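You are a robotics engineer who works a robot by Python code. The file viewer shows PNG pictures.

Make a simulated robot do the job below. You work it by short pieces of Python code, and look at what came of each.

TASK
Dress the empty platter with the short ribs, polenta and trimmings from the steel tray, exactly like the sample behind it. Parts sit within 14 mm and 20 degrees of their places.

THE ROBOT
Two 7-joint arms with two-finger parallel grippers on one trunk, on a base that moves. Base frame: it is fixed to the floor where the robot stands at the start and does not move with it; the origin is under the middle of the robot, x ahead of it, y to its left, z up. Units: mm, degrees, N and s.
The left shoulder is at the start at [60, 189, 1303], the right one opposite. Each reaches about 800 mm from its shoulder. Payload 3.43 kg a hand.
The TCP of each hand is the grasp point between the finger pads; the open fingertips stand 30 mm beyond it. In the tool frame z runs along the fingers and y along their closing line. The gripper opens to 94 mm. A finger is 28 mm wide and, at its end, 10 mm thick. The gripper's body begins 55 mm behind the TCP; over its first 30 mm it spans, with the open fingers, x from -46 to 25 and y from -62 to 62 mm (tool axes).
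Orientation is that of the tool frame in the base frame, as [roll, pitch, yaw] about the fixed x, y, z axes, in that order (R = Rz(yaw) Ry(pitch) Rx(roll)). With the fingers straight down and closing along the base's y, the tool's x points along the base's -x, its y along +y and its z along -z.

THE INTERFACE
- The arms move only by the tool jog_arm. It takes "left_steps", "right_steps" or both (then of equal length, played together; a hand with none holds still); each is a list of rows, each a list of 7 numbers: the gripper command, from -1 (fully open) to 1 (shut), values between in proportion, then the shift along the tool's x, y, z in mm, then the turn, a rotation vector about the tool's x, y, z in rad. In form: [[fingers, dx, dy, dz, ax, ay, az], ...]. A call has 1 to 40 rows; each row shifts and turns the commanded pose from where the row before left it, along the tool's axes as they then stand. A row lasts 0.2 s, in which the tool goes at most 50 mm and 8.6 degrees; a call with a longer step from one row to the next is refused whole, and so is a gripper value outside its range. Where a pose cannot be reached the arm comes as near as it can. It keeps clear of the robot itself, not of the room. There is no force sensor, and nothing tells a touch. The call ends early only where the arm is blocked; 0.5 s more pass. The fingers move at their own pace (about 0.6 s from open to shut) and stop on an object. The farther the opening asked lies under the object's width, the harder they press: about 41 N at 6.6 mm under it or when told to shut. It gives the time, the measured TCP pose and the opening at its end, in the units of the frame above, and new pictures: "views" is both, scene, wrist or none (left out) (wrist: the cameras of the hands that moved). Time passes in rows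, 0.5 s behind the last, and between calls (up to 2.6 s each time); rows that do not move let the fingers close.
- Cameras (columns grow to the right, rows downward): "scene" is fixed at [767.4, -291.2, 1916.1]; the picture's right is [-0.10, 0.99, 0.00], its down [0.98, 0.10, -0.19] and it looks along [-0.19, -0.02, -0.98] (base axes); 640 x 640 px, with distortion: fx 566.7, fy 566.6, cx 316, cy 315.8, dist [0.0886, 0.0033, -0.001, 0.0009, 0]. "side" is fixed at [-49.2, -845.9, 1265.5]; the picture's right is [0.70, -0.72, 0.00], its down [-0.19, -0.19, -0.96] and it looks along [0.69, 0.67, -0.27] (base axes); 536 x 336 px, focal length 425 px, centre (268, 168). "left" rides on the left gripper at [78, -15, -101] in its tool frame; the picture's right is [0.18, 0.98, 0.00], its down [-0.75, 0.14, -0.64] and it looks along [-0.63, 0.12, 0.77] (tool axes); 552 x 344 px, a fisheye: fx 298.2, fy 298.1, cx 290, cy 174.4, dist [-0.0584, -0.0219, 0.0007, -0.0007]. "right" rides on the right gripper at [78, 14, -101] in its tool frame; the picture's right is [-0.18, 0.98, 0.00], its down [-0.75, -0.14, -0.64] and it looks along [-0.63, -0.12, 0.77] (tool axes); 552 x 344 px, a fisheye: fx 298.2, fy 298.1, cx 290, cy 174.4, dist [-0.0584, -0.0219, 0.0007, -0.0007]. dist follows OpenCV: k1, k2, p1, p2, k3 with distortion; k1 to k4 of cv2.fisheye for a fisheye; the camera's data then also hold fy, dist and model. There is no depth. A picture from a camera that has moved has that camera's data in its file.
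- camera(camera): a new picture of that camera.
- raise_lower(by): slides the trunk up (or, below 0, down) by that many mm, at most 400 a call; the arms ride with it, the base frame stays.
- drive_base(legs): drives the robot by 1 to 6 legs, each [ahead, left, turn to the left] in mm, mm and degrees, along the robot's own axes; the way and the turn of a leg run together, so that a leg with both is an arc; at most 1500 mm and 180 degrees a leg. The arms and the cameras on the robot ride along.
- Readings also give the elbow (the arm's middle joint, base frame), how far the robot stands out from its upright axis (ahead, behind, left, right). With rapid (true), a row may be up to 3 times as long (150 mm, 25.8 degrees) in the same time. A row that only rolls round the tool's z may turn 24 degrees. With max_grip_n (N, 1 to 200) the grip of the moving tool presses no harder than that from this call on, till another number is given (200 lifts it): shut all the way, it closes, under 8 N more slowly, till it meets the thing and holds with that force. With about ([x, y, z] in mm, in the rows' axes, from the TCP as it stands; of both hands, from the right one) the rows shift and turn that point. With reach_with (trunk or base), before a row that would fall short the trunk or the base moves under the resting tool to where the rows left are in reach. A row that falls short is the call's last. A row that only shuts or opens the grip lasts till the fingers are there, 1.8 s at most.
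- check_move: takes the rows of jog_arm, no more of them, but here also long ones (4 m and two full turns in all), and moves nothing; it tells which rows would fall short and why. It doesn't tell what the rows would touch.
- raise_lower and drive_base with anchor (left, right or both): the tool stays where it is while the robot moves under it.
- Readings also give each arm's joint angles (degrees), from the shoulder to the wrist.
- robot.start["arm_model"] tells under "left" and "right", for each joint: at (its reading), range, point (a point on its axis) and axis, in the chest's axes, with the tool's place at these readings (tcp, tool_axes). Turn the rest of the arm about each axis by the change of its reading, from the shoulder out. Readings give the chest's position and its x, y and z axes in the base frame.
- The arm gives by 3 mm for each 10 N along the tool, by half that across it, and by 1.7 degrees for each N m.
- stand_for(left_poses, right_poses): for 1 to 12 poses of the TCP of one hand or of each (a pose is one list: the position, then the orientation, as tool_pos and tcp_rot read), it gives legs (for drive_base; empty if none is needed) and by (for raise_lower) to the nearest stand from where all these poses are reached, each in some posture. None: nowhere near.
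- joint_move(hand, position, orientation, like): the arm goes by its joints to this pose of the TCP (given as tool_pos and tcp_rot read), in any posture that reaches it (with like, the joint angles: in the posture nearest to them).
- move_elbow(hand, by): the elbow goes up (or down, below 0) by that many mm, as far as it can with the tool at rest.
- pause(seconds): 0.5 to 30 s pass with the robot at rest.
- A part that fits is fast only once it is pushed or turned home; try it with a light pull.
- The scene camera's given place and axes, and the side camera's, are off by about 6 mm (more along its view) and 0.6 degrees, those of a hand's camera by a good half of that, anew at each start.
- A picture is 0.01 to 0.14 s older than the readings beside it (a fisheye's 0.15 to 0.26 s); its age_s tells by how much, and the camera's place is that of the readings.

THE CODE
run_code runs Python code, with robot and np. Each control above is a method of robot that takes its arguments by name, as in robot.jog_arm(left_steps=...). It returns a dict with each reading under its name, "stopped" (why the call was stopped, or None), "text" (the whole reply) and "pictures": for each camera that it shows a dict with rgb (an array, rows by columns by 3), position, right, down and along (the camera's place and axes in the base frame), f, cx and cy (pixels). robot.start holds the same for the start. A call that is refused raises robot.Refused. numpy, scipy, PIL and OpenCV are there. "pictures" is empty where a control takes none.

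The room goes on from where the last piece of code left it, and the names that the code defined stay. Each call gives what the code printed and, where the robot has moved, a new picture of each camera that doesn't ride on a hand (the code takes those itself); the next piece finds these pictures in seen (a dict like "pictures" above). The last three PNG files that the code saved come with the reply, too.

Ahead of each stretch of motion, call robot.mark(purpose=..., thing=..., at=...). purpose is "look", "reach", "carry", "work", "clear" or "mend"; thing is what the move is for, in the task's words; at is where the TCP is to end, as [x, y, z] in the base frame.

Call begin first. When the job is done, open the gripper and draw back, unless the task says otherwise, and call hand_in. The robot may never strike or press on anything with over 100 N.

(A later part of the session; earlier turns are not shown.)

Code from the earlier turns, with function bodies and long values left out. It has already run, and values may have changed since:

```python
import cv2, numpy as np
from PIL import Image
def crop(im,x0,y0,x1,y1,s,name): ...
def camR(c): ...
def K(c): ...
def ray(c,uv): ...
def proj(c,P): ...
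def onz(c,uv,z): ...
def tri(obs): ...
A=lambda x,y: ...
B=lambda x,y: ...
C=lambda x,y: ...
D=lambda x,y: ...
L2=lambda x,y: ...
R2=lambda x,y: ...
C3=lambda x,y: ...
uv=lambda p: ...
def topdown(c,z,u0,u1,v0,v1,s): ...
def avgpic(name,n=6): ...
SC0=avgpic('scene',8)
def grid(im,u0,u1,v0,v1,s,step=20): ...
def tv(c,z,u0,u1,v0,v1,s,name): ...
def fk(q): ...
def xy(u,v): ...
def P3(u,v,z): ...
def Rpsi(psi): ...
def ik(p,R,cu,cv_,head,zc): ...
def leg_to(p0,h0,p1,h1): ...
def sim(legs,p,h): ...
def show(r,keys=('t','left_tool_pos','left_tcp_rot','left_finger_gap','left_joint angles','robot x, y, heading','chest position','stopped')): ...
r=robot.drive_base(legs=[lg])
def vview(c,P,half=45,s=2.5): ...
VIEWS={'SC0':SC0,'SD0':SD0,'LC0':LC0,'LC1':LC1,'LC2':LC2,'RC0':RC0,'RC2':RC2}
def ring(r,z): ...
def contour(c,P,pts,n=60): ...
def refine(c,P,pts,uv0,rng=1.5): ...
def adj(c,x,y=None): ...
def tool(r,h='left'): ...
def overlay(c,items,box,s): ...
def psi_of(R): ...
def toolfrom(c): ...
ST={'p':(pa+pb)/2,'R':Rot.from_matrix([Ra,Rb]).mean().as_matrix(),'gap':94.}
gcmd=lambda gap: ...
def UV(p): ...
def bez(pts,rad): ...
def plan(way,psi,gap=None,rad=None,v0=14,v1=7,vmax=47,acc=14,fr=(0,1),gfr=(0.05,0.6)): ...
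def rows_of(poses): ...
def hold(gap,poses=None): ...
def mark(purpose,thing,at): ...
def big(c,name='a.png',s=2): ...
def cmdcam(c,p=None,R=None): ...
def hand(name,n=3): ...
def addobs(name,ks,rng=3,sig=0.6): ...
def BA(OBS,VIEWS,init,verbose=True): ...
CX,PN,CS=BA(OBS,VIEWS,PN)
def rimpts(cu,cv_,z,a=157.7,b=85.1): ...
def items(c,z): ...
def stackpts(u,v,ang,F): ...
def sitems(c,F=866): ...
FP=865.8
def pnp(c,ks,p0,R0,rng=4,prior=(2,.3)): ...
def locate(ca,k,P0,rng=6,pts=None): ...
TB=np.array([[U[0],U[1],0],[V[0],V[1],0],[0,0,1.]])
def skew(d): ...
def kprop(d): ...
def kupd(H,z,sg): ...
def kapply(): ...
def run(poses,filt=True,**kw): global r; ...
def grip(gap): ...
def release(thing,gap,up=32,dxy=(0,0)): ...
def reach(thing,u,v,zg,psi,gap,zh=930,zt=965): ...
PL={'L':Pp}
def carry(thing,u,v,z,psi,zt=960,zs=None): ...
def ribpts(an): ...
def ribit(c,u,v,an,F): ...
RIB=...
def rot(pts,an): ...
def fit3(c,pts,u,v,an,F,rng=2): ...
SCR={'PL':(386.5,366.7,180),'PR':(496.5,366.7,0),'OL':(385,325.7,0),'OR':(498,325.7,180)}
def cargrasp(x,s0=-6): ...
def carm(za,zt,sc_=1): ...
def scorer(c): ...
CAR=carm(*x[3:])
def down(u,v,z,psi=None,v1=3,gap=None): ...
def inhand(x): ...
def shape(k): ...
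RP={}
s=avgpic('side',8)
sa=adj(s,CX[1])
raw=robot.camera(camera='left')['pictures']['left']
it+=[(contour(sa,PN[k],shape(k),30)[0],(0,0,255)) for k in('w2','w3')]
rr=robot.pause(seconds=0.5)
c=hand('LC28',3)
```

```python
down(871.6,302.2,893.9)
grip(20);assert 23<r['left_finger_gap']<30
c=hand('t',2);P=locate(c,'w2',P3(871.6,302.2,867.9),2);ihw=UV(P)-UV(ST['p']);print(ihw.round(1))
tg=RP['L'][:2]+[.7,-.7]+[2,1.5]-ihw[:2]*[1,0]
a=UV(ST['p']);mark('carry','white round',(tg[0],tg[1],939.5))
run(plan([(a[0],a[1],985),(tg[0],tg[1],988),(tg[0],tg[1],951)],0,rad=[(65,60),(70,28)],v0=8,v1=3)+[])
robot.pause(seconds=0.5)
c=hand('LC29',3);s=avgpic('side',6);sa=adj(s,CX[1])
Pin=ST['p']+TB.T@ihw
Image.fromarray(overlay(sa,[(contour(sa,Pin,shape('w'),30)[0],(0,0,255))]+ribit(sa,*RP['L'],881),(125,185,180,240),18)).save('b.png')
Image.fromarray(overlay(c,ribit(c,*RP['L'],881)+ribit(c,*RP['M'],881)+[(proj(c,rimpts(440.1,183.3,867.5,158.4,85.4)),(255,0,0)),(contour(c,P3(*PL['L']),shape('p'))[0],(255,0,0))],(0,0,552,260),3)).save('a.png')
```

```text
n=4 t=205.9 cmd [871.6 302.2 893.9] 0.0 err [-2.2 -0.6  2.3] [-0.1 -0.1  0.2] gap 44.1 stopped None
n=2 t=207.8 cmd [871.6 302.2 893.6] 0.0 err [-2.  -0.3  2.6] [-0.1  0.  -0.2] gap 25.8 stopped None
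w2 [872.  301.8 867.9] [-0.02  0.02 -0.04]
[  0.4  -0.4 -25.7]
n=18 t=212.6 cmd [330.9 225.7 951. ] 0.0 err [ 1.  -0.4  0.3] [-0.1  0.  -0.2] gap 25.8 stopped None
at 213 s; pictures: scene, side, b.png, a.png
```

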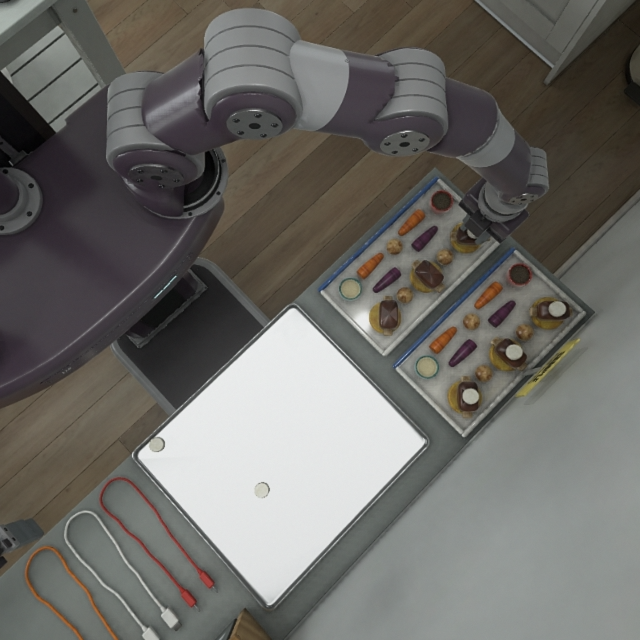

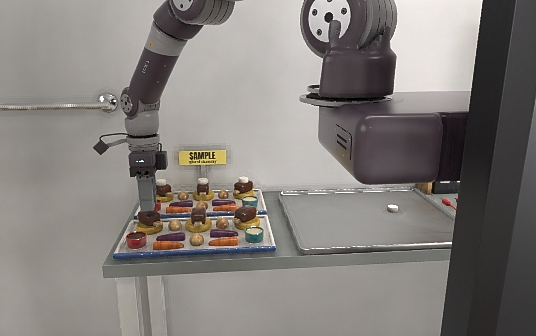

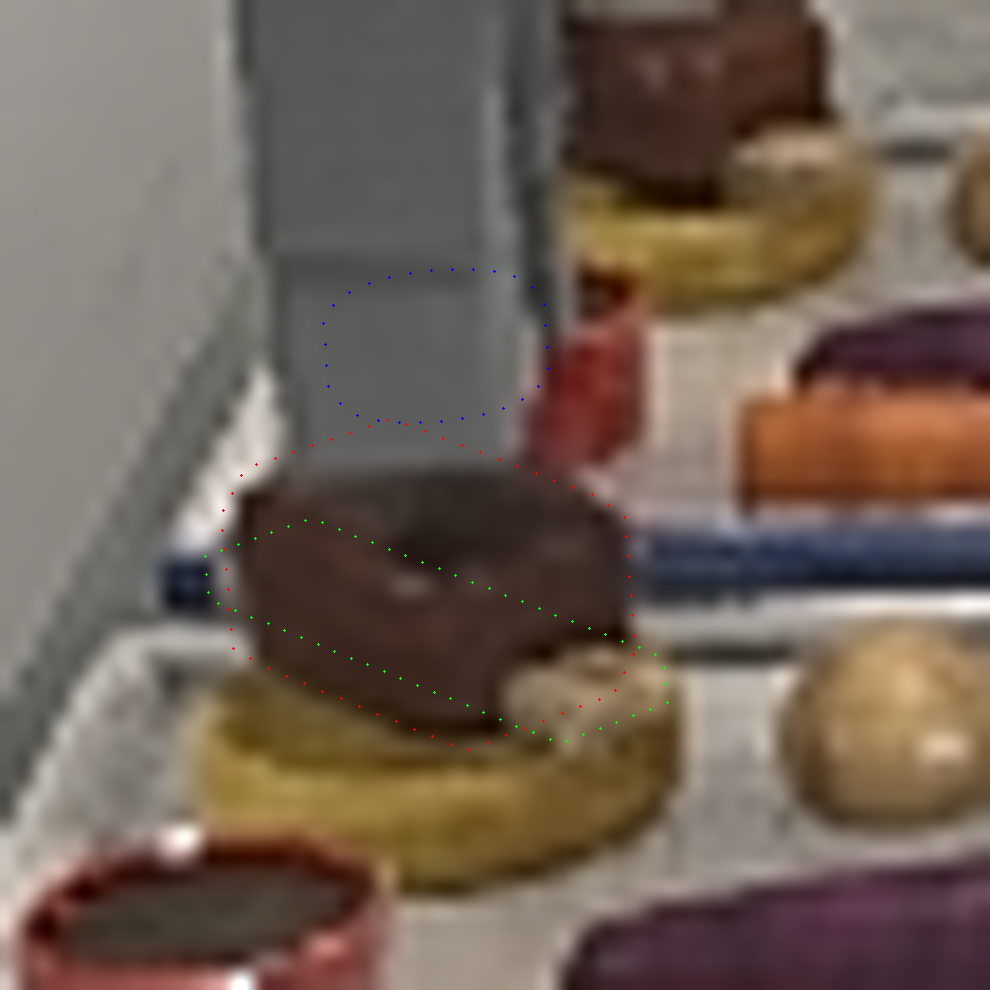

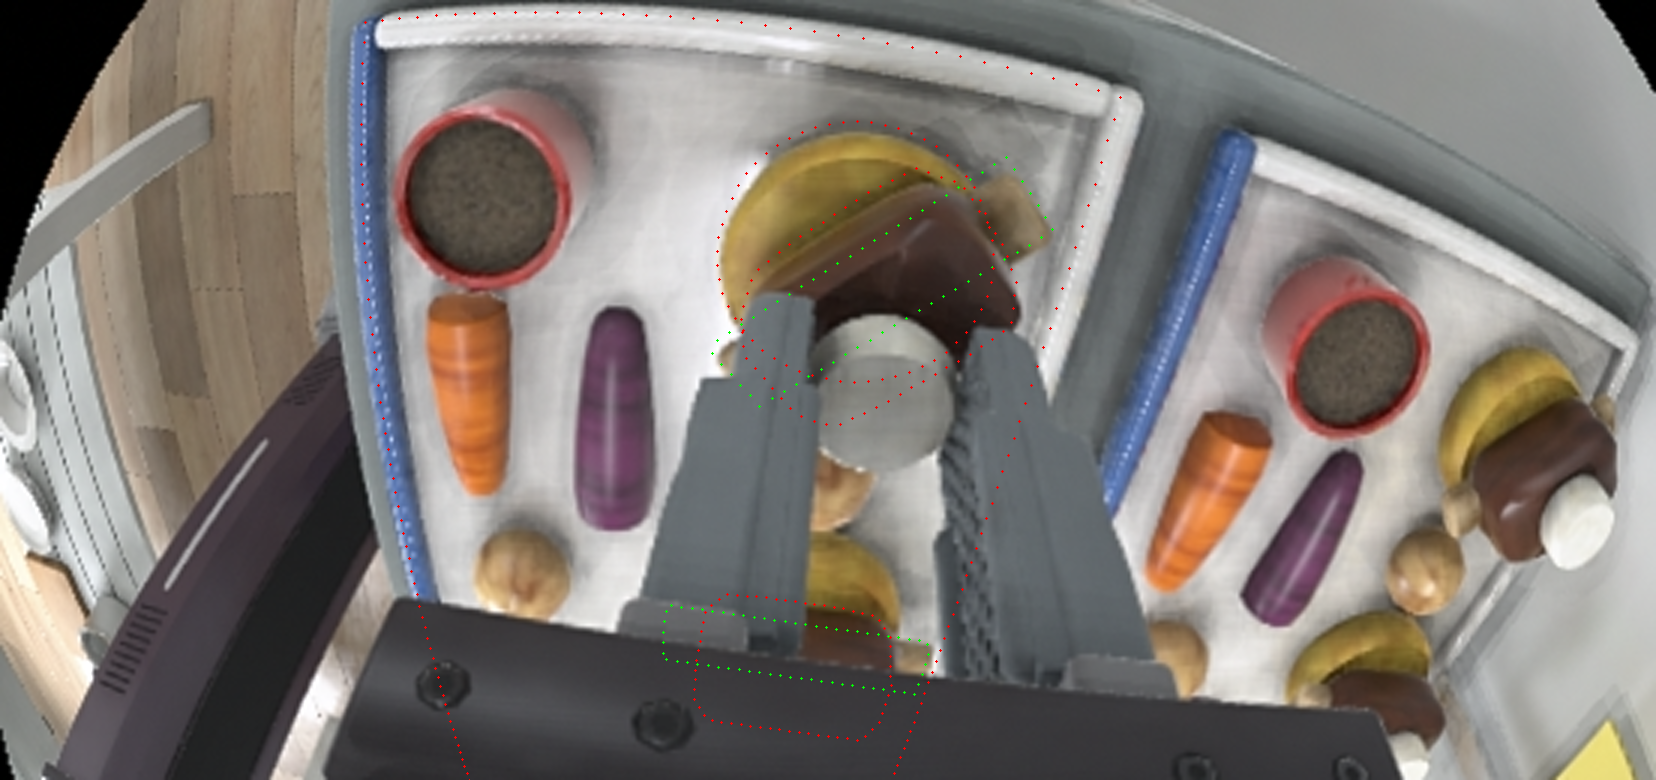

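```python
a=UV(ST['p']);run(plan([(a[0]+.5,a[1]-.5,940.3)],0,v0=8,v1=2.5),filt=False)
cb=hand('t',1)
release('white round',38,up=24)
c=hand('t',2);s=avgpic('side',4)
Image.fromarray(np.hstack([overlay(cb,[],(200,30,400,200),4),overlay(c,[],(200,30,400,200),4)])).save('c.png')
t=UV(PN['w3']);reach('white round',t[0]+1,t[1]+1,894,0,44,zh=928,zt=985)
robot.pause(seconds=0.5)
c=hand('LC30',3);P=locate(c,'w3',PN['w3'],4)
ca,pe,Re=pnp(VIEWS['LC30'],['w3','w1'],ST['p'],ST['R'],3)
Image.fromarray(overlay(c,[(contour(c,P,shape('w'))[0],(255,0,0))]+[(contour(c,PN[k],shape(k))[0],(255,0,0)) for k in('w1',)],(0,0,552,260),3)).save('a.png')
sc=adj(avgpic('scene',6),CX[0]);tv(sc,913,260,620,70,490,2.5,'b.png');locate(sc,'w',P3(329,224.5,913.3),2)
```

```text
n=2 t=213.9 cmd [331.9 225.5 940.3] 0.0 err [-1.5 -2.   0.3] [-0.1 -0.1 -0.2] gap 25.8 stopped None
n=4 t=215.4 cmd [331.9 225.5 964.3] 0.0 err [-1.3 -1.8  1.5] [-0.1  0.  -0.2] gap 37.5 stopped None
n=17 t=219.9 cmd [924.2 287.8 928. ] 0.0 err [-2.2 -1.3  1.6] [ 0.2 -0.  -0.3] gap 43.8 stopped None
w3 [925.2 285.9 867.9] [ 0.02 -0.02 -0.02]
w3 [-2.12  2.66 -0.02]; w1 [ 1.34  1.58 -0.  ]; 
pose [921.9 288.3 929.3] [-1.29  2.11  0.87 -0.05  0.05 -0.13] [ 0.3 -0.1 -0.6 -0. ]
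w [330.3 224.3 913.3] [ 0.05 -0.06 -0.  ]
at 220 s; pictures: scene, side, c.png, a.png, b.png
```

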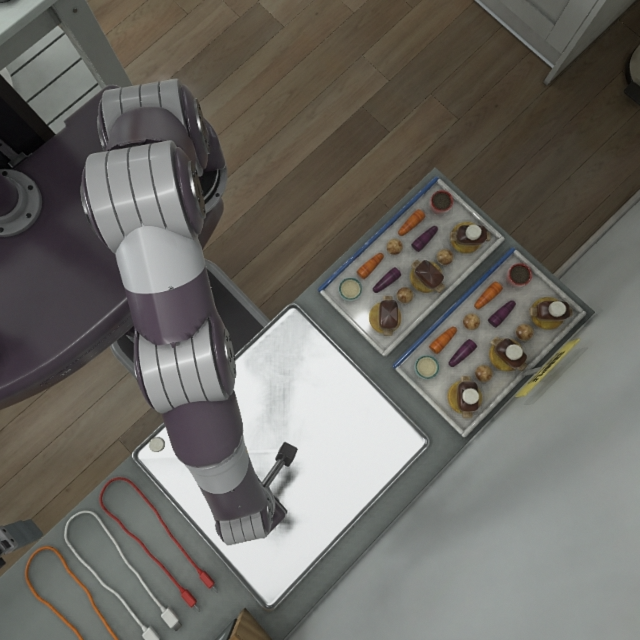

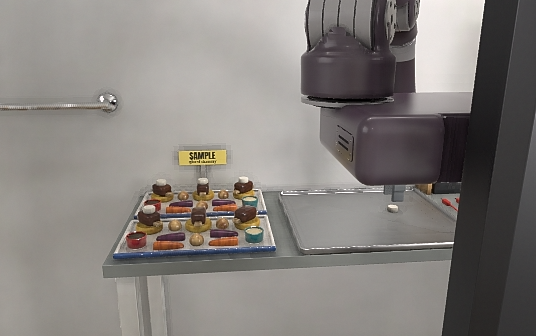

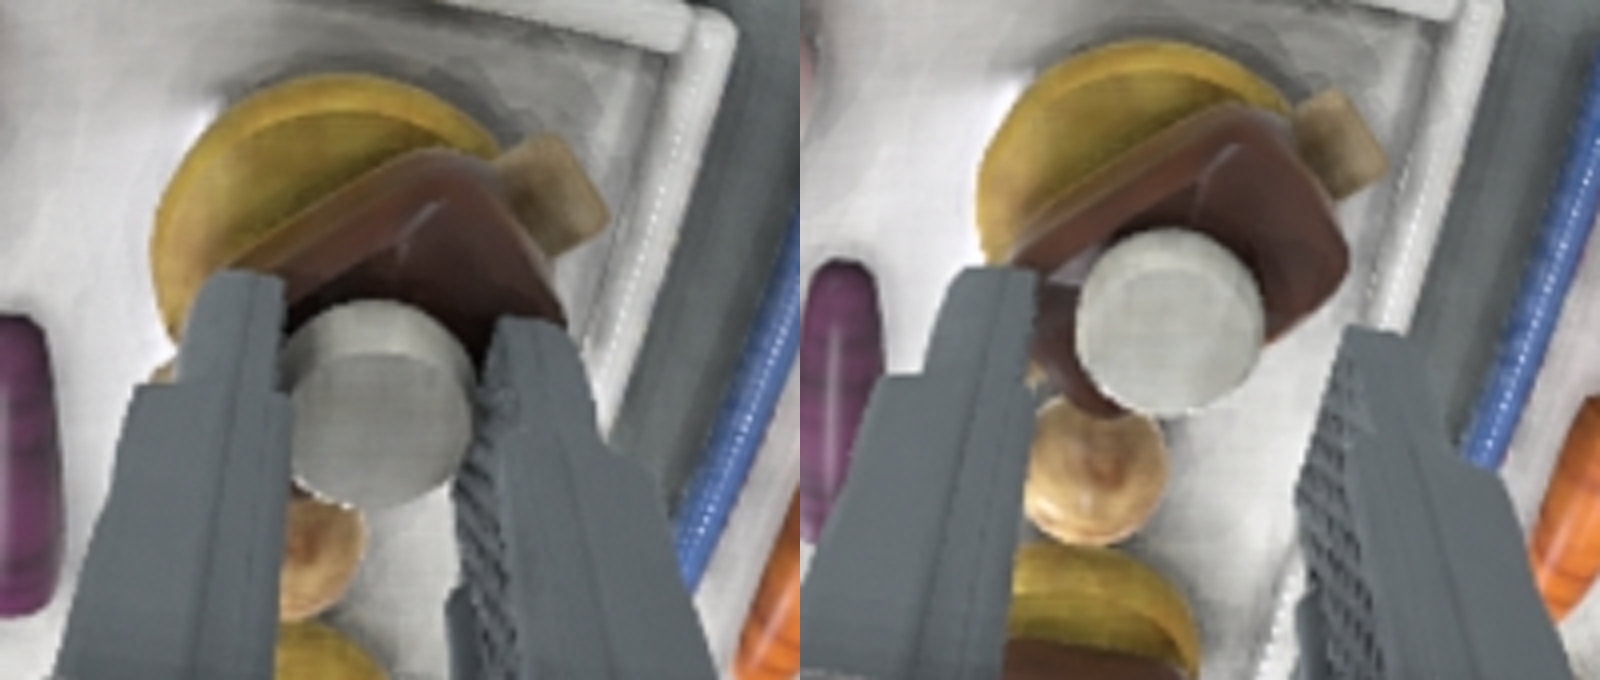

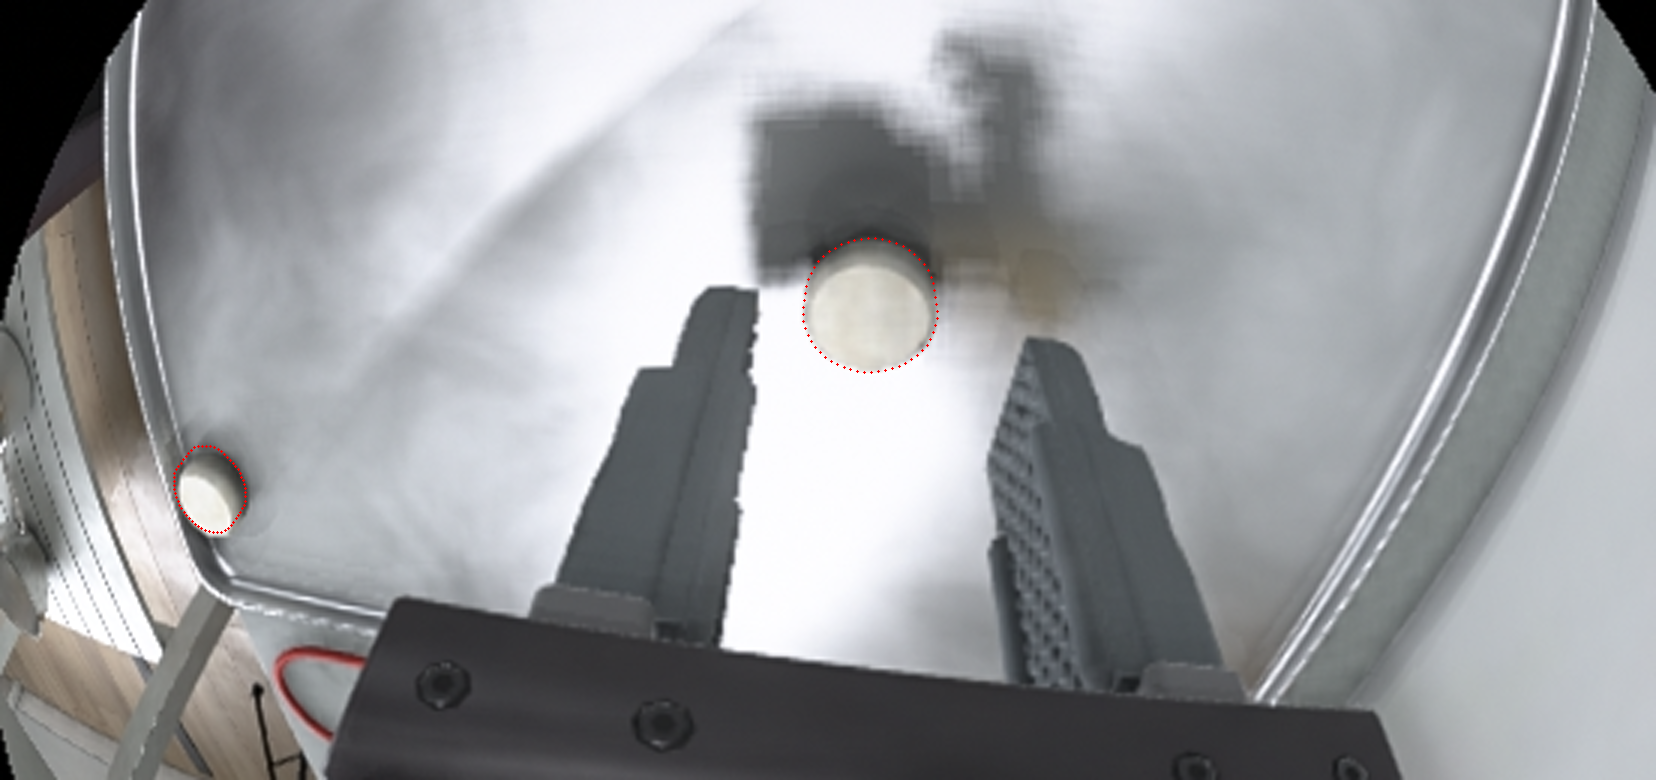

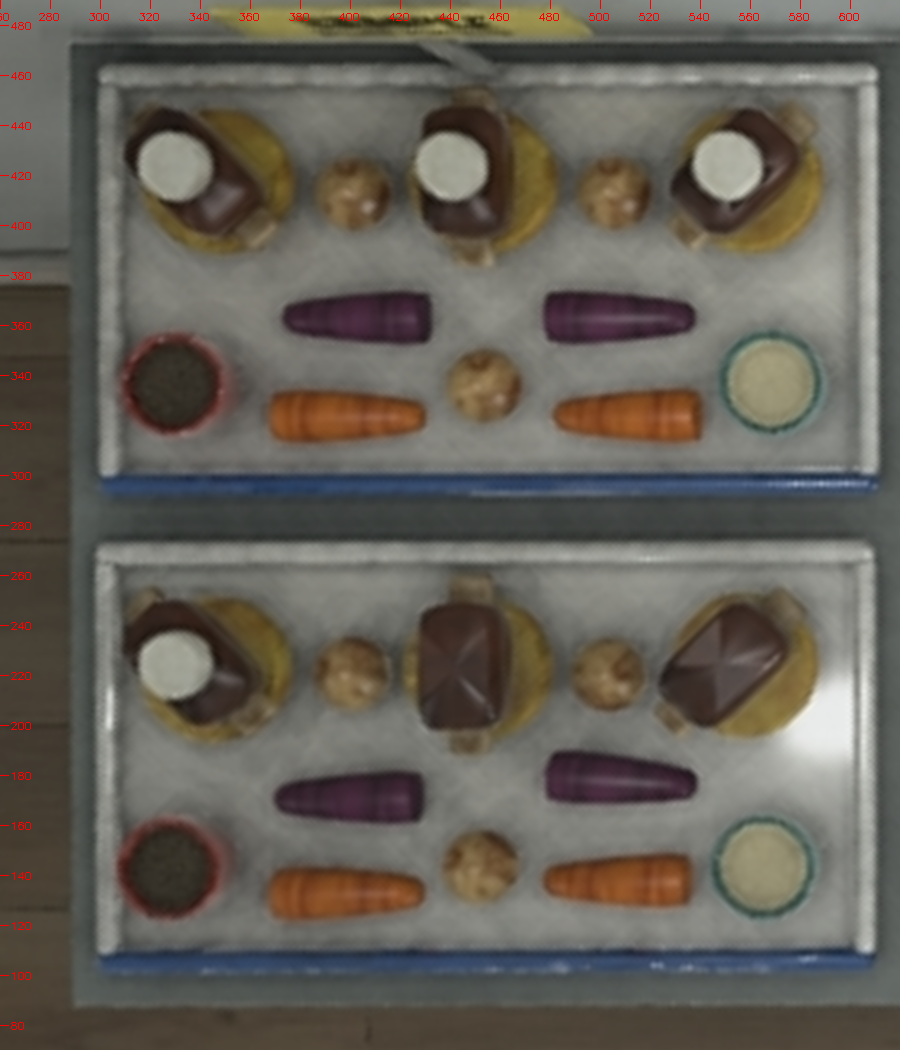

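```python
down(925.4,286.2,893.9)
grip(20);assert 23<r['left_finger_gap']<30
tg=RP['M'][:2]+[.3,.3]+[1.5,1]
carry('white round',tg[0],tg[1],939.8,0,zt=985,zs=20)
release('white round',38,up=24)
t=UV(PN['w1']);reach('white round',t[0],t[1]+5,894,90,40,zh=928,zt=988)
robot.pause(seconds=0.5)
c=hand('LC31',3);P=locate(c,'w1',PN['w1'],4);t=UV(P)
F=np.array([P3(t[0]+y,t[1]+6+x,864.5) for x in np.linspace(-14,14,9) for y in(-30,-20,20,30)])
Image.fromarray(overlay(c,[(contour(c,P,shape('w'))[0],(255,0,0)),(proj(c,F),(0,255,0))],(150,0,450,200),5)).save('a.png')
sc=adj(avgpic('scene',6),CX[0]);tv(sc,913,260,620,70,490,2.5,'b.png');locate(sc,'w',P3(440,223,913.3),2)
```

```text
n=4 t=221.7 cmd [925.4 286.2 893.9] -0.0 err [-2.6 -1.3  1.9] [ 0.1 -0.  -0.3] gap 43.8 stopped None
n=2 t=223.7 cmd [925.4 286.2 893.6] -0.0 err [-2.7  0.   1.2] [ 0.   0.1 -0.3] gap 25.8 stopped None
n=17 t=227.5 cmd [441.4 224.  939.8] 0.0 err [-2.7  0.9  0.4] [-0.   0.  -0.3] gap 25.8 stopped None
n=4 t=229.6 cmd [441.3 224.3 963.9] -0.0 err [-3.  -1.3  0.4] [-0.   0.  -0.3] gap 37.5 stopped None
n=17 t=233.5 cmd [1003.8  105.   928. ] 90.0 err [-0.  -1.2  2.9] [ 0.  -0.1  0.3] gap 39.6 stopped None
w1 [1004.   101.1  868.2] [ 0.01 -0.02 -0.07]
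w [436.6 225.1 913.3] [ 0.06 -0.04 -0.02]
at 234 s; pictures: scene, side, a.png, b.png
```

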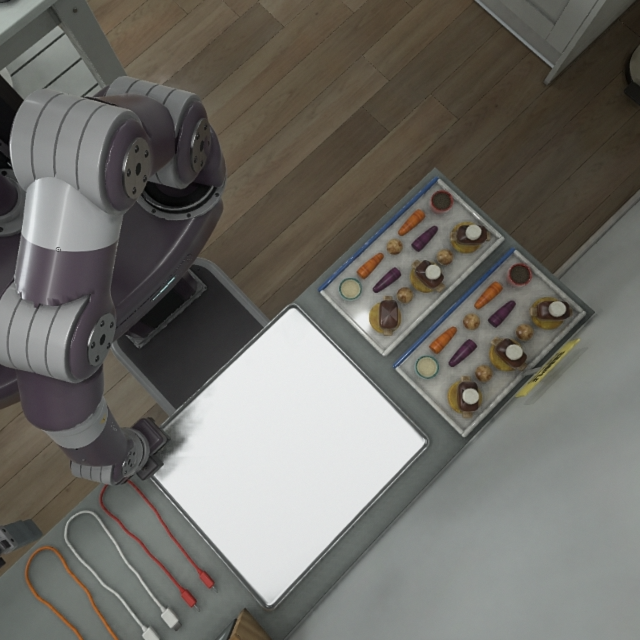

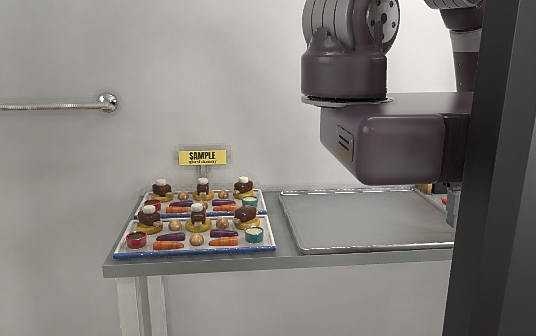

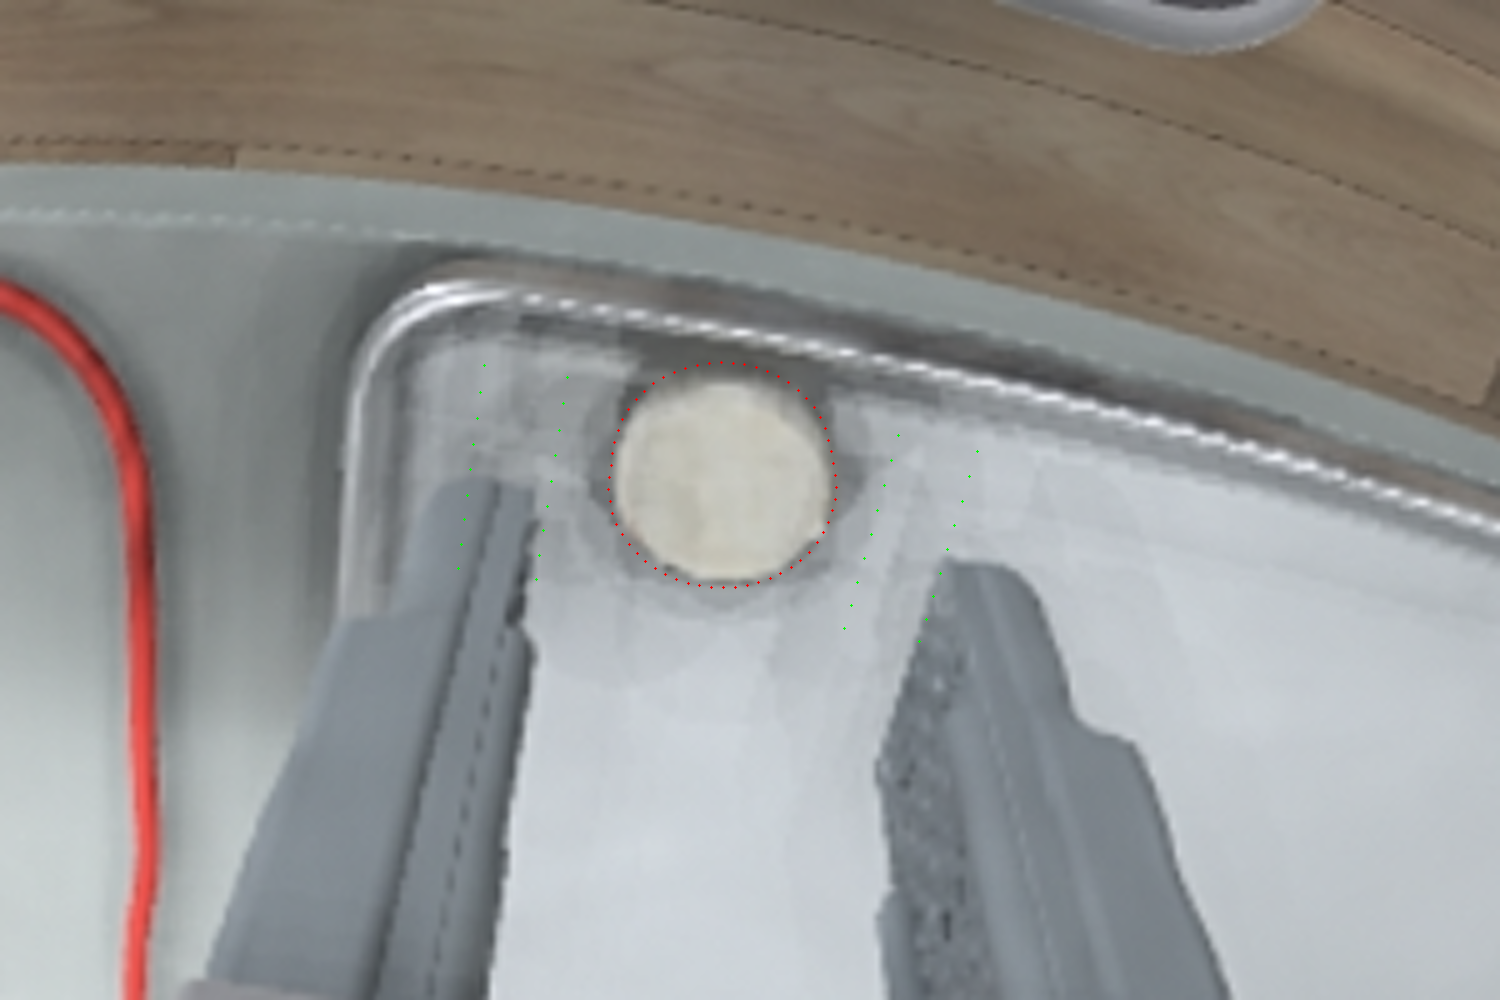

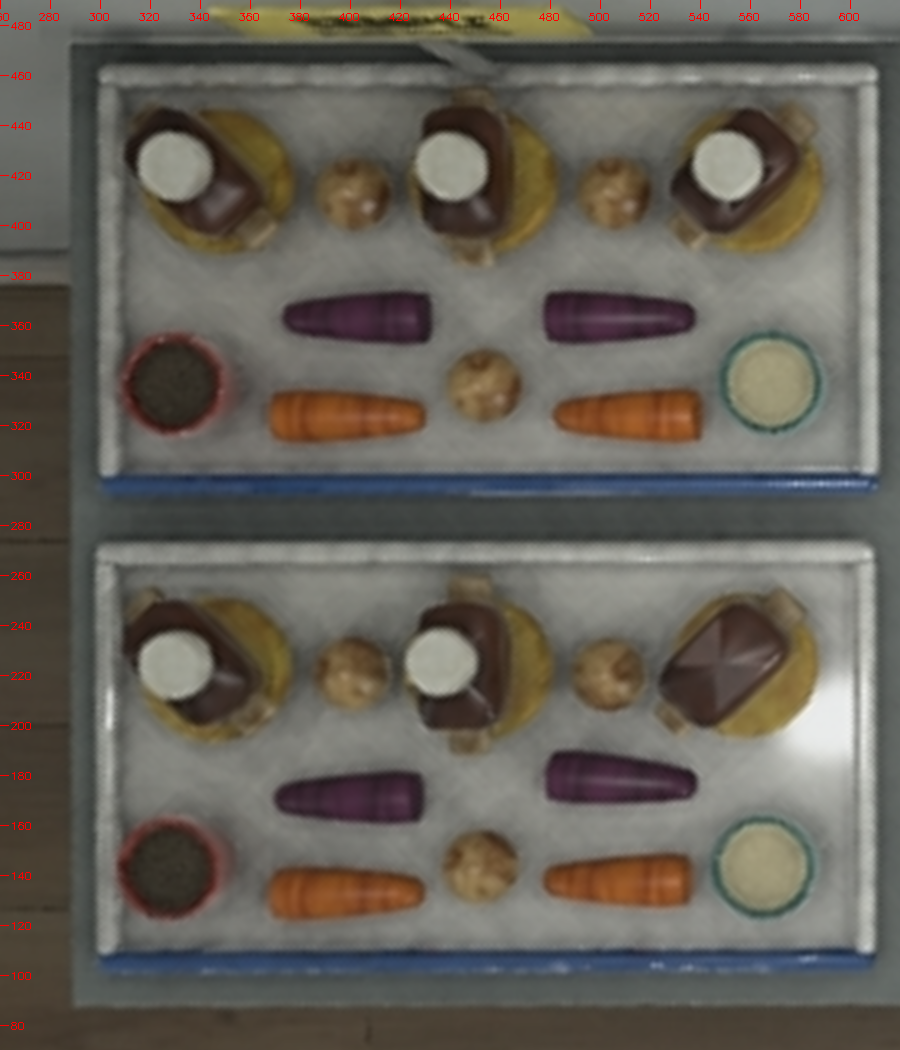

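```python
down(t[0],t[1]+5.5,893.5)
grip(20);assert 23<r['left_finger_gap']<30
c=hand('t',2);P=locate(c,'w1',P3(t[0],t[1],867.9),2);ihw=UV(P)-UV(ST['p']);print(ihw.round(1))
tg=RP['R'][:2]+[1.2,0.2]+[2,.5]-ihw[:2]*[0,1]
carry('white round',tg[0],tg[1],939.9,90,zt=982,zs=20)
s=avgpic('side',4)
a=UV(ST['p']);end=(690,110,1060);mark('clear','white round',end)
ps=hold(38);ps+=hold(38,ps);ST['gap']=38
ps+=plan([(a[0],a[1],1010),end],90,gap=94,rad=[(42,70)],v0=8,v1=8,gfr=(0.1,0.6));run(ps)
sc=adj(avgpic('scene',8),CX[0]);tv(sc,890,260,620,70,490,3,'b.png')
s2=avgpic('side',8);Image.fromarray(overlay(s2,[],(105,170,285,265),9)).save('a.png')
```

```text
n=4 t=235.8 cmd [1004.   106.6  893.5] 90.0 err [-1.4 -1.9  0.8] [ 0.  -0.1  0.3] gap 39.6 stopped None
n=2 t=237.4 cmd [1004.   106.6  893.2] 90.0 err [-1.8 -1.8  1.2] [-0.1 -0.   0.2] gap 25.5 stopped None
w1 [1003.5  101.8  867.9] [ 0.02  0.01 -0.01]
[ -0.5  -4.8 -25.3]
n=16 t=241.1 cmd [549.  229.3 939.9] 90.0 err [-5.6 -0.1  1.2] [-0.1 -0.1  0.2] gap 25.5 stopped None
n=11 t=243.8 cmd [ 690.  110. 1060.] 90.0 err [-3.4  1.5 -2.1] [0.1 0.2 0.2] gap 93.7 stopped None
at 244 s; pictures: scene, side, b.png, a.png
```

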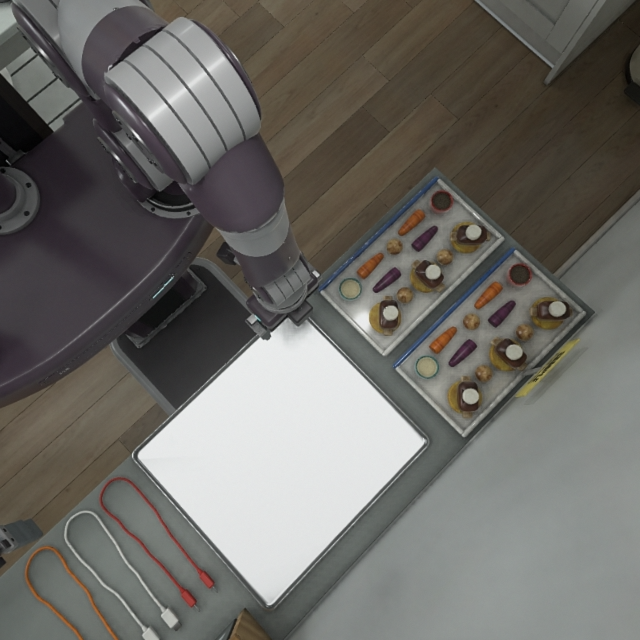

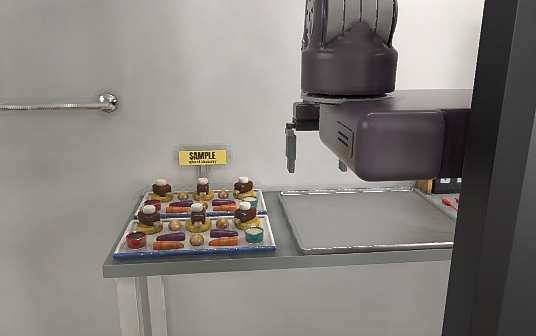

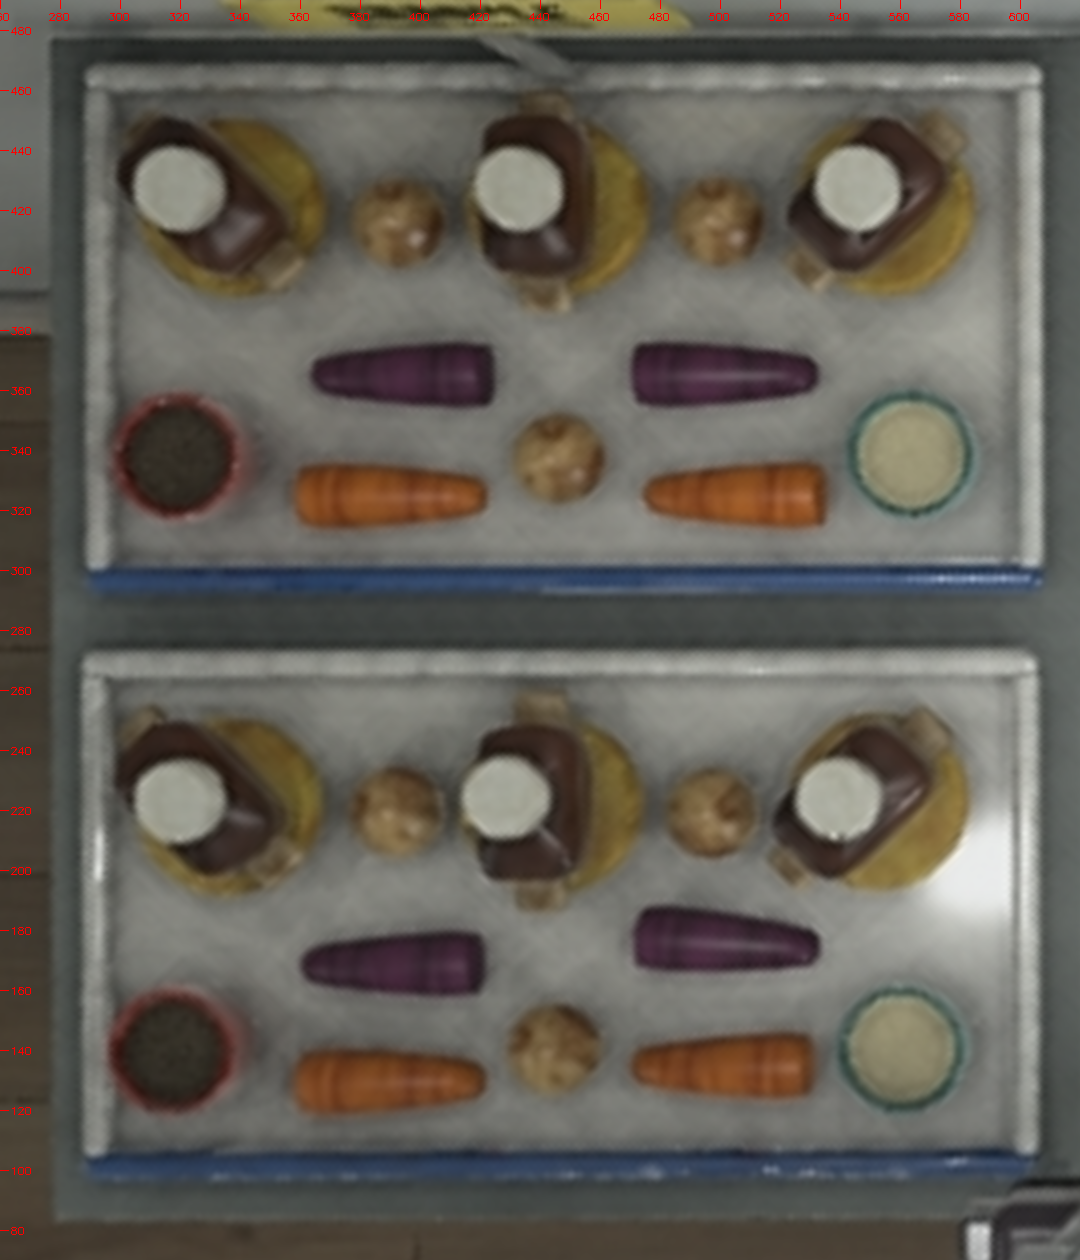

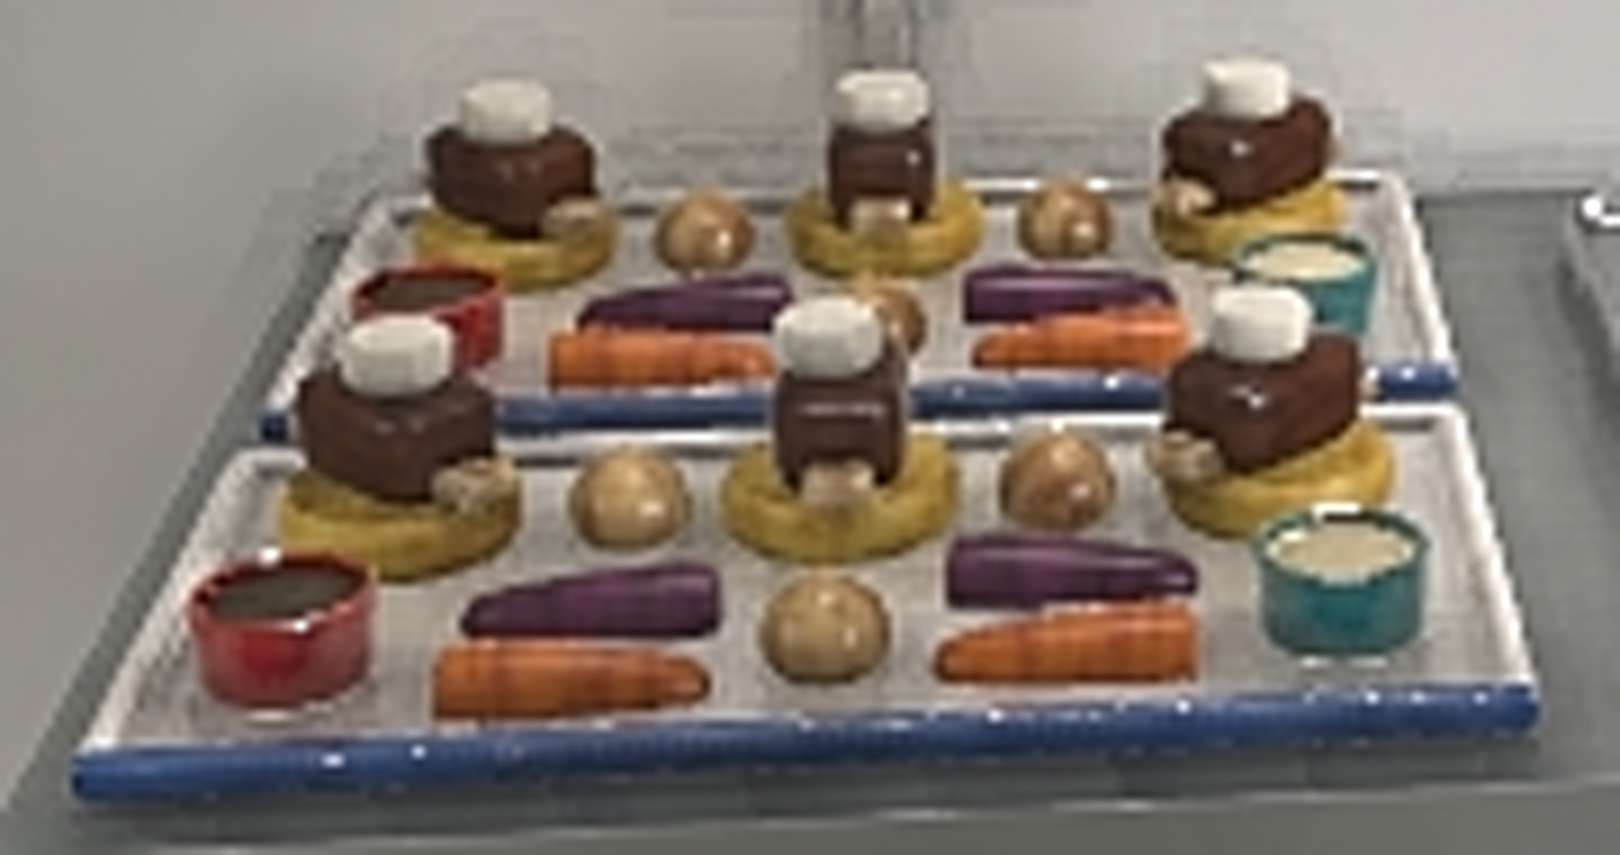

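```python
import io,contextlib
sh=np.array([-1.2,-199.9])
def loc(k,u,v,z):
    with contextlib.redirect_stdout(io.StringIO()): return UV(locate(sc,k,P3(u,v,z),1.5))[:2]
chk=[('p','polenta L',(330.5,423),(329,220.5),873.2),('p','polenta M',(441,423),(438.6,221),873.2),('p','polenta R',(551,423),(549.5,221.5),873.2),
('w','white L',(330.4,423.4),(330.3,224.3),913.3),('w','white M',(441.6,423.4),(436.6,225),913.3),('w','white R',(551,423.8),(544.5,224.5),913.3),
('on','onion L',(386.5,418.3),(385.3,218.8),872.8),('on','onion R',(494.8,418.5),(492,218),872.8),('on','onion front',(440.5,338.3),(439.2,138.5),872.8),
('c','red cup',(318.5,338.5),(316.5,139.5),878),('c','teal cup',(562.5,339),(559.5,139.5),878)]
for k,n,a_,b_,z in chk:
    d=loc(k,*b_,z)-loc(k,*a_,z)-sh;print(n,d.round(1),round(np.hypot(*d),1))
for n,pts,F,a_,b_ in [('purple L',CAR,FP,SCR['PL'],(382.6,166.5,180)),('purple R',CAR,FP,SCR['PR'],(498,174,-3)),('orange L',CAR,FP,SCR['OL'],(383.5,126.8,0)),('orange R',CAR,FP,SCR['OR'],(494.6,131.8,180)),
  ('rib L',RIB,881,(330.5,423.3,135),RP['L']),('rib M',RIB,881,(441,423.3,90),RP['M']),('rib R',RIB,881,(551,423.5,45),RP['R'])]:
    d=fit3(sc,pts,*b_,F,1)-fit3(sc,pts,*a_,F,1)-np.r_[sh,0];print(n,d[:2].round(1),round(np.hypot(*d[:2]),1),'deg',round(d[2],1))
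Image.fromarray(cv2.resize(np.clip(np.abs(sc['rgb'].astype(int)-SC0['rgb'])*2,0,255).astype(np.uint8),None,fx=1.5,fy=1.5)).save('a.png')
```

```text
polenta L [ 1.  -3.2] 3.4
polenta M [-2.4 -2.6] 3.6
polenta R [ 1.2 -4. ] 4.2
white L [1.5 0.5] 1.6
white M [-2.9  1.5] 3.3
white R [-4.9  1. ] 5.0
onion L [0.5 0.5] 0.7
onion R [-1.2 -0.9] 1.5
onion front [-0.4  0. ] 0.4
red cup [-0.1  0.5] 0.5
teal cup [-1.2  1.3] 1.8
purple L [-1.9 -0.6] 2.0 deg 0.5
purple R [2.  6.7] 7.0 deg -3.4
orange L [0.8 0.8] 1.1 deg 0.9
orange R [-3.3  5.8] 6.6 deg 0.1
rib L [-0.1  1. ] 1.0 deg -0.4
rib M [-0.9 -0.9] 1.3 deg 0.0
rib R [-3.8 -0.6] 3.9 deg -0.2
at 244 s; pictures: a.png
```

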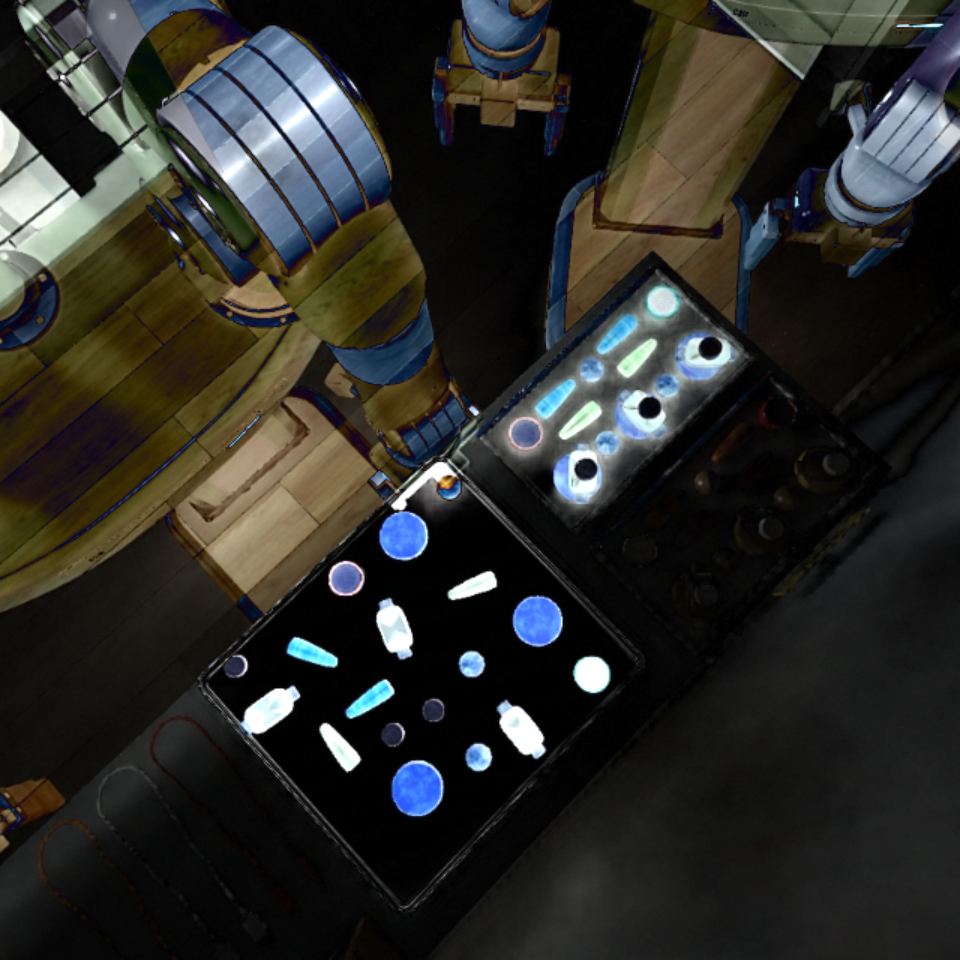

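Request:
hand_in()

```text
Handed in.
```

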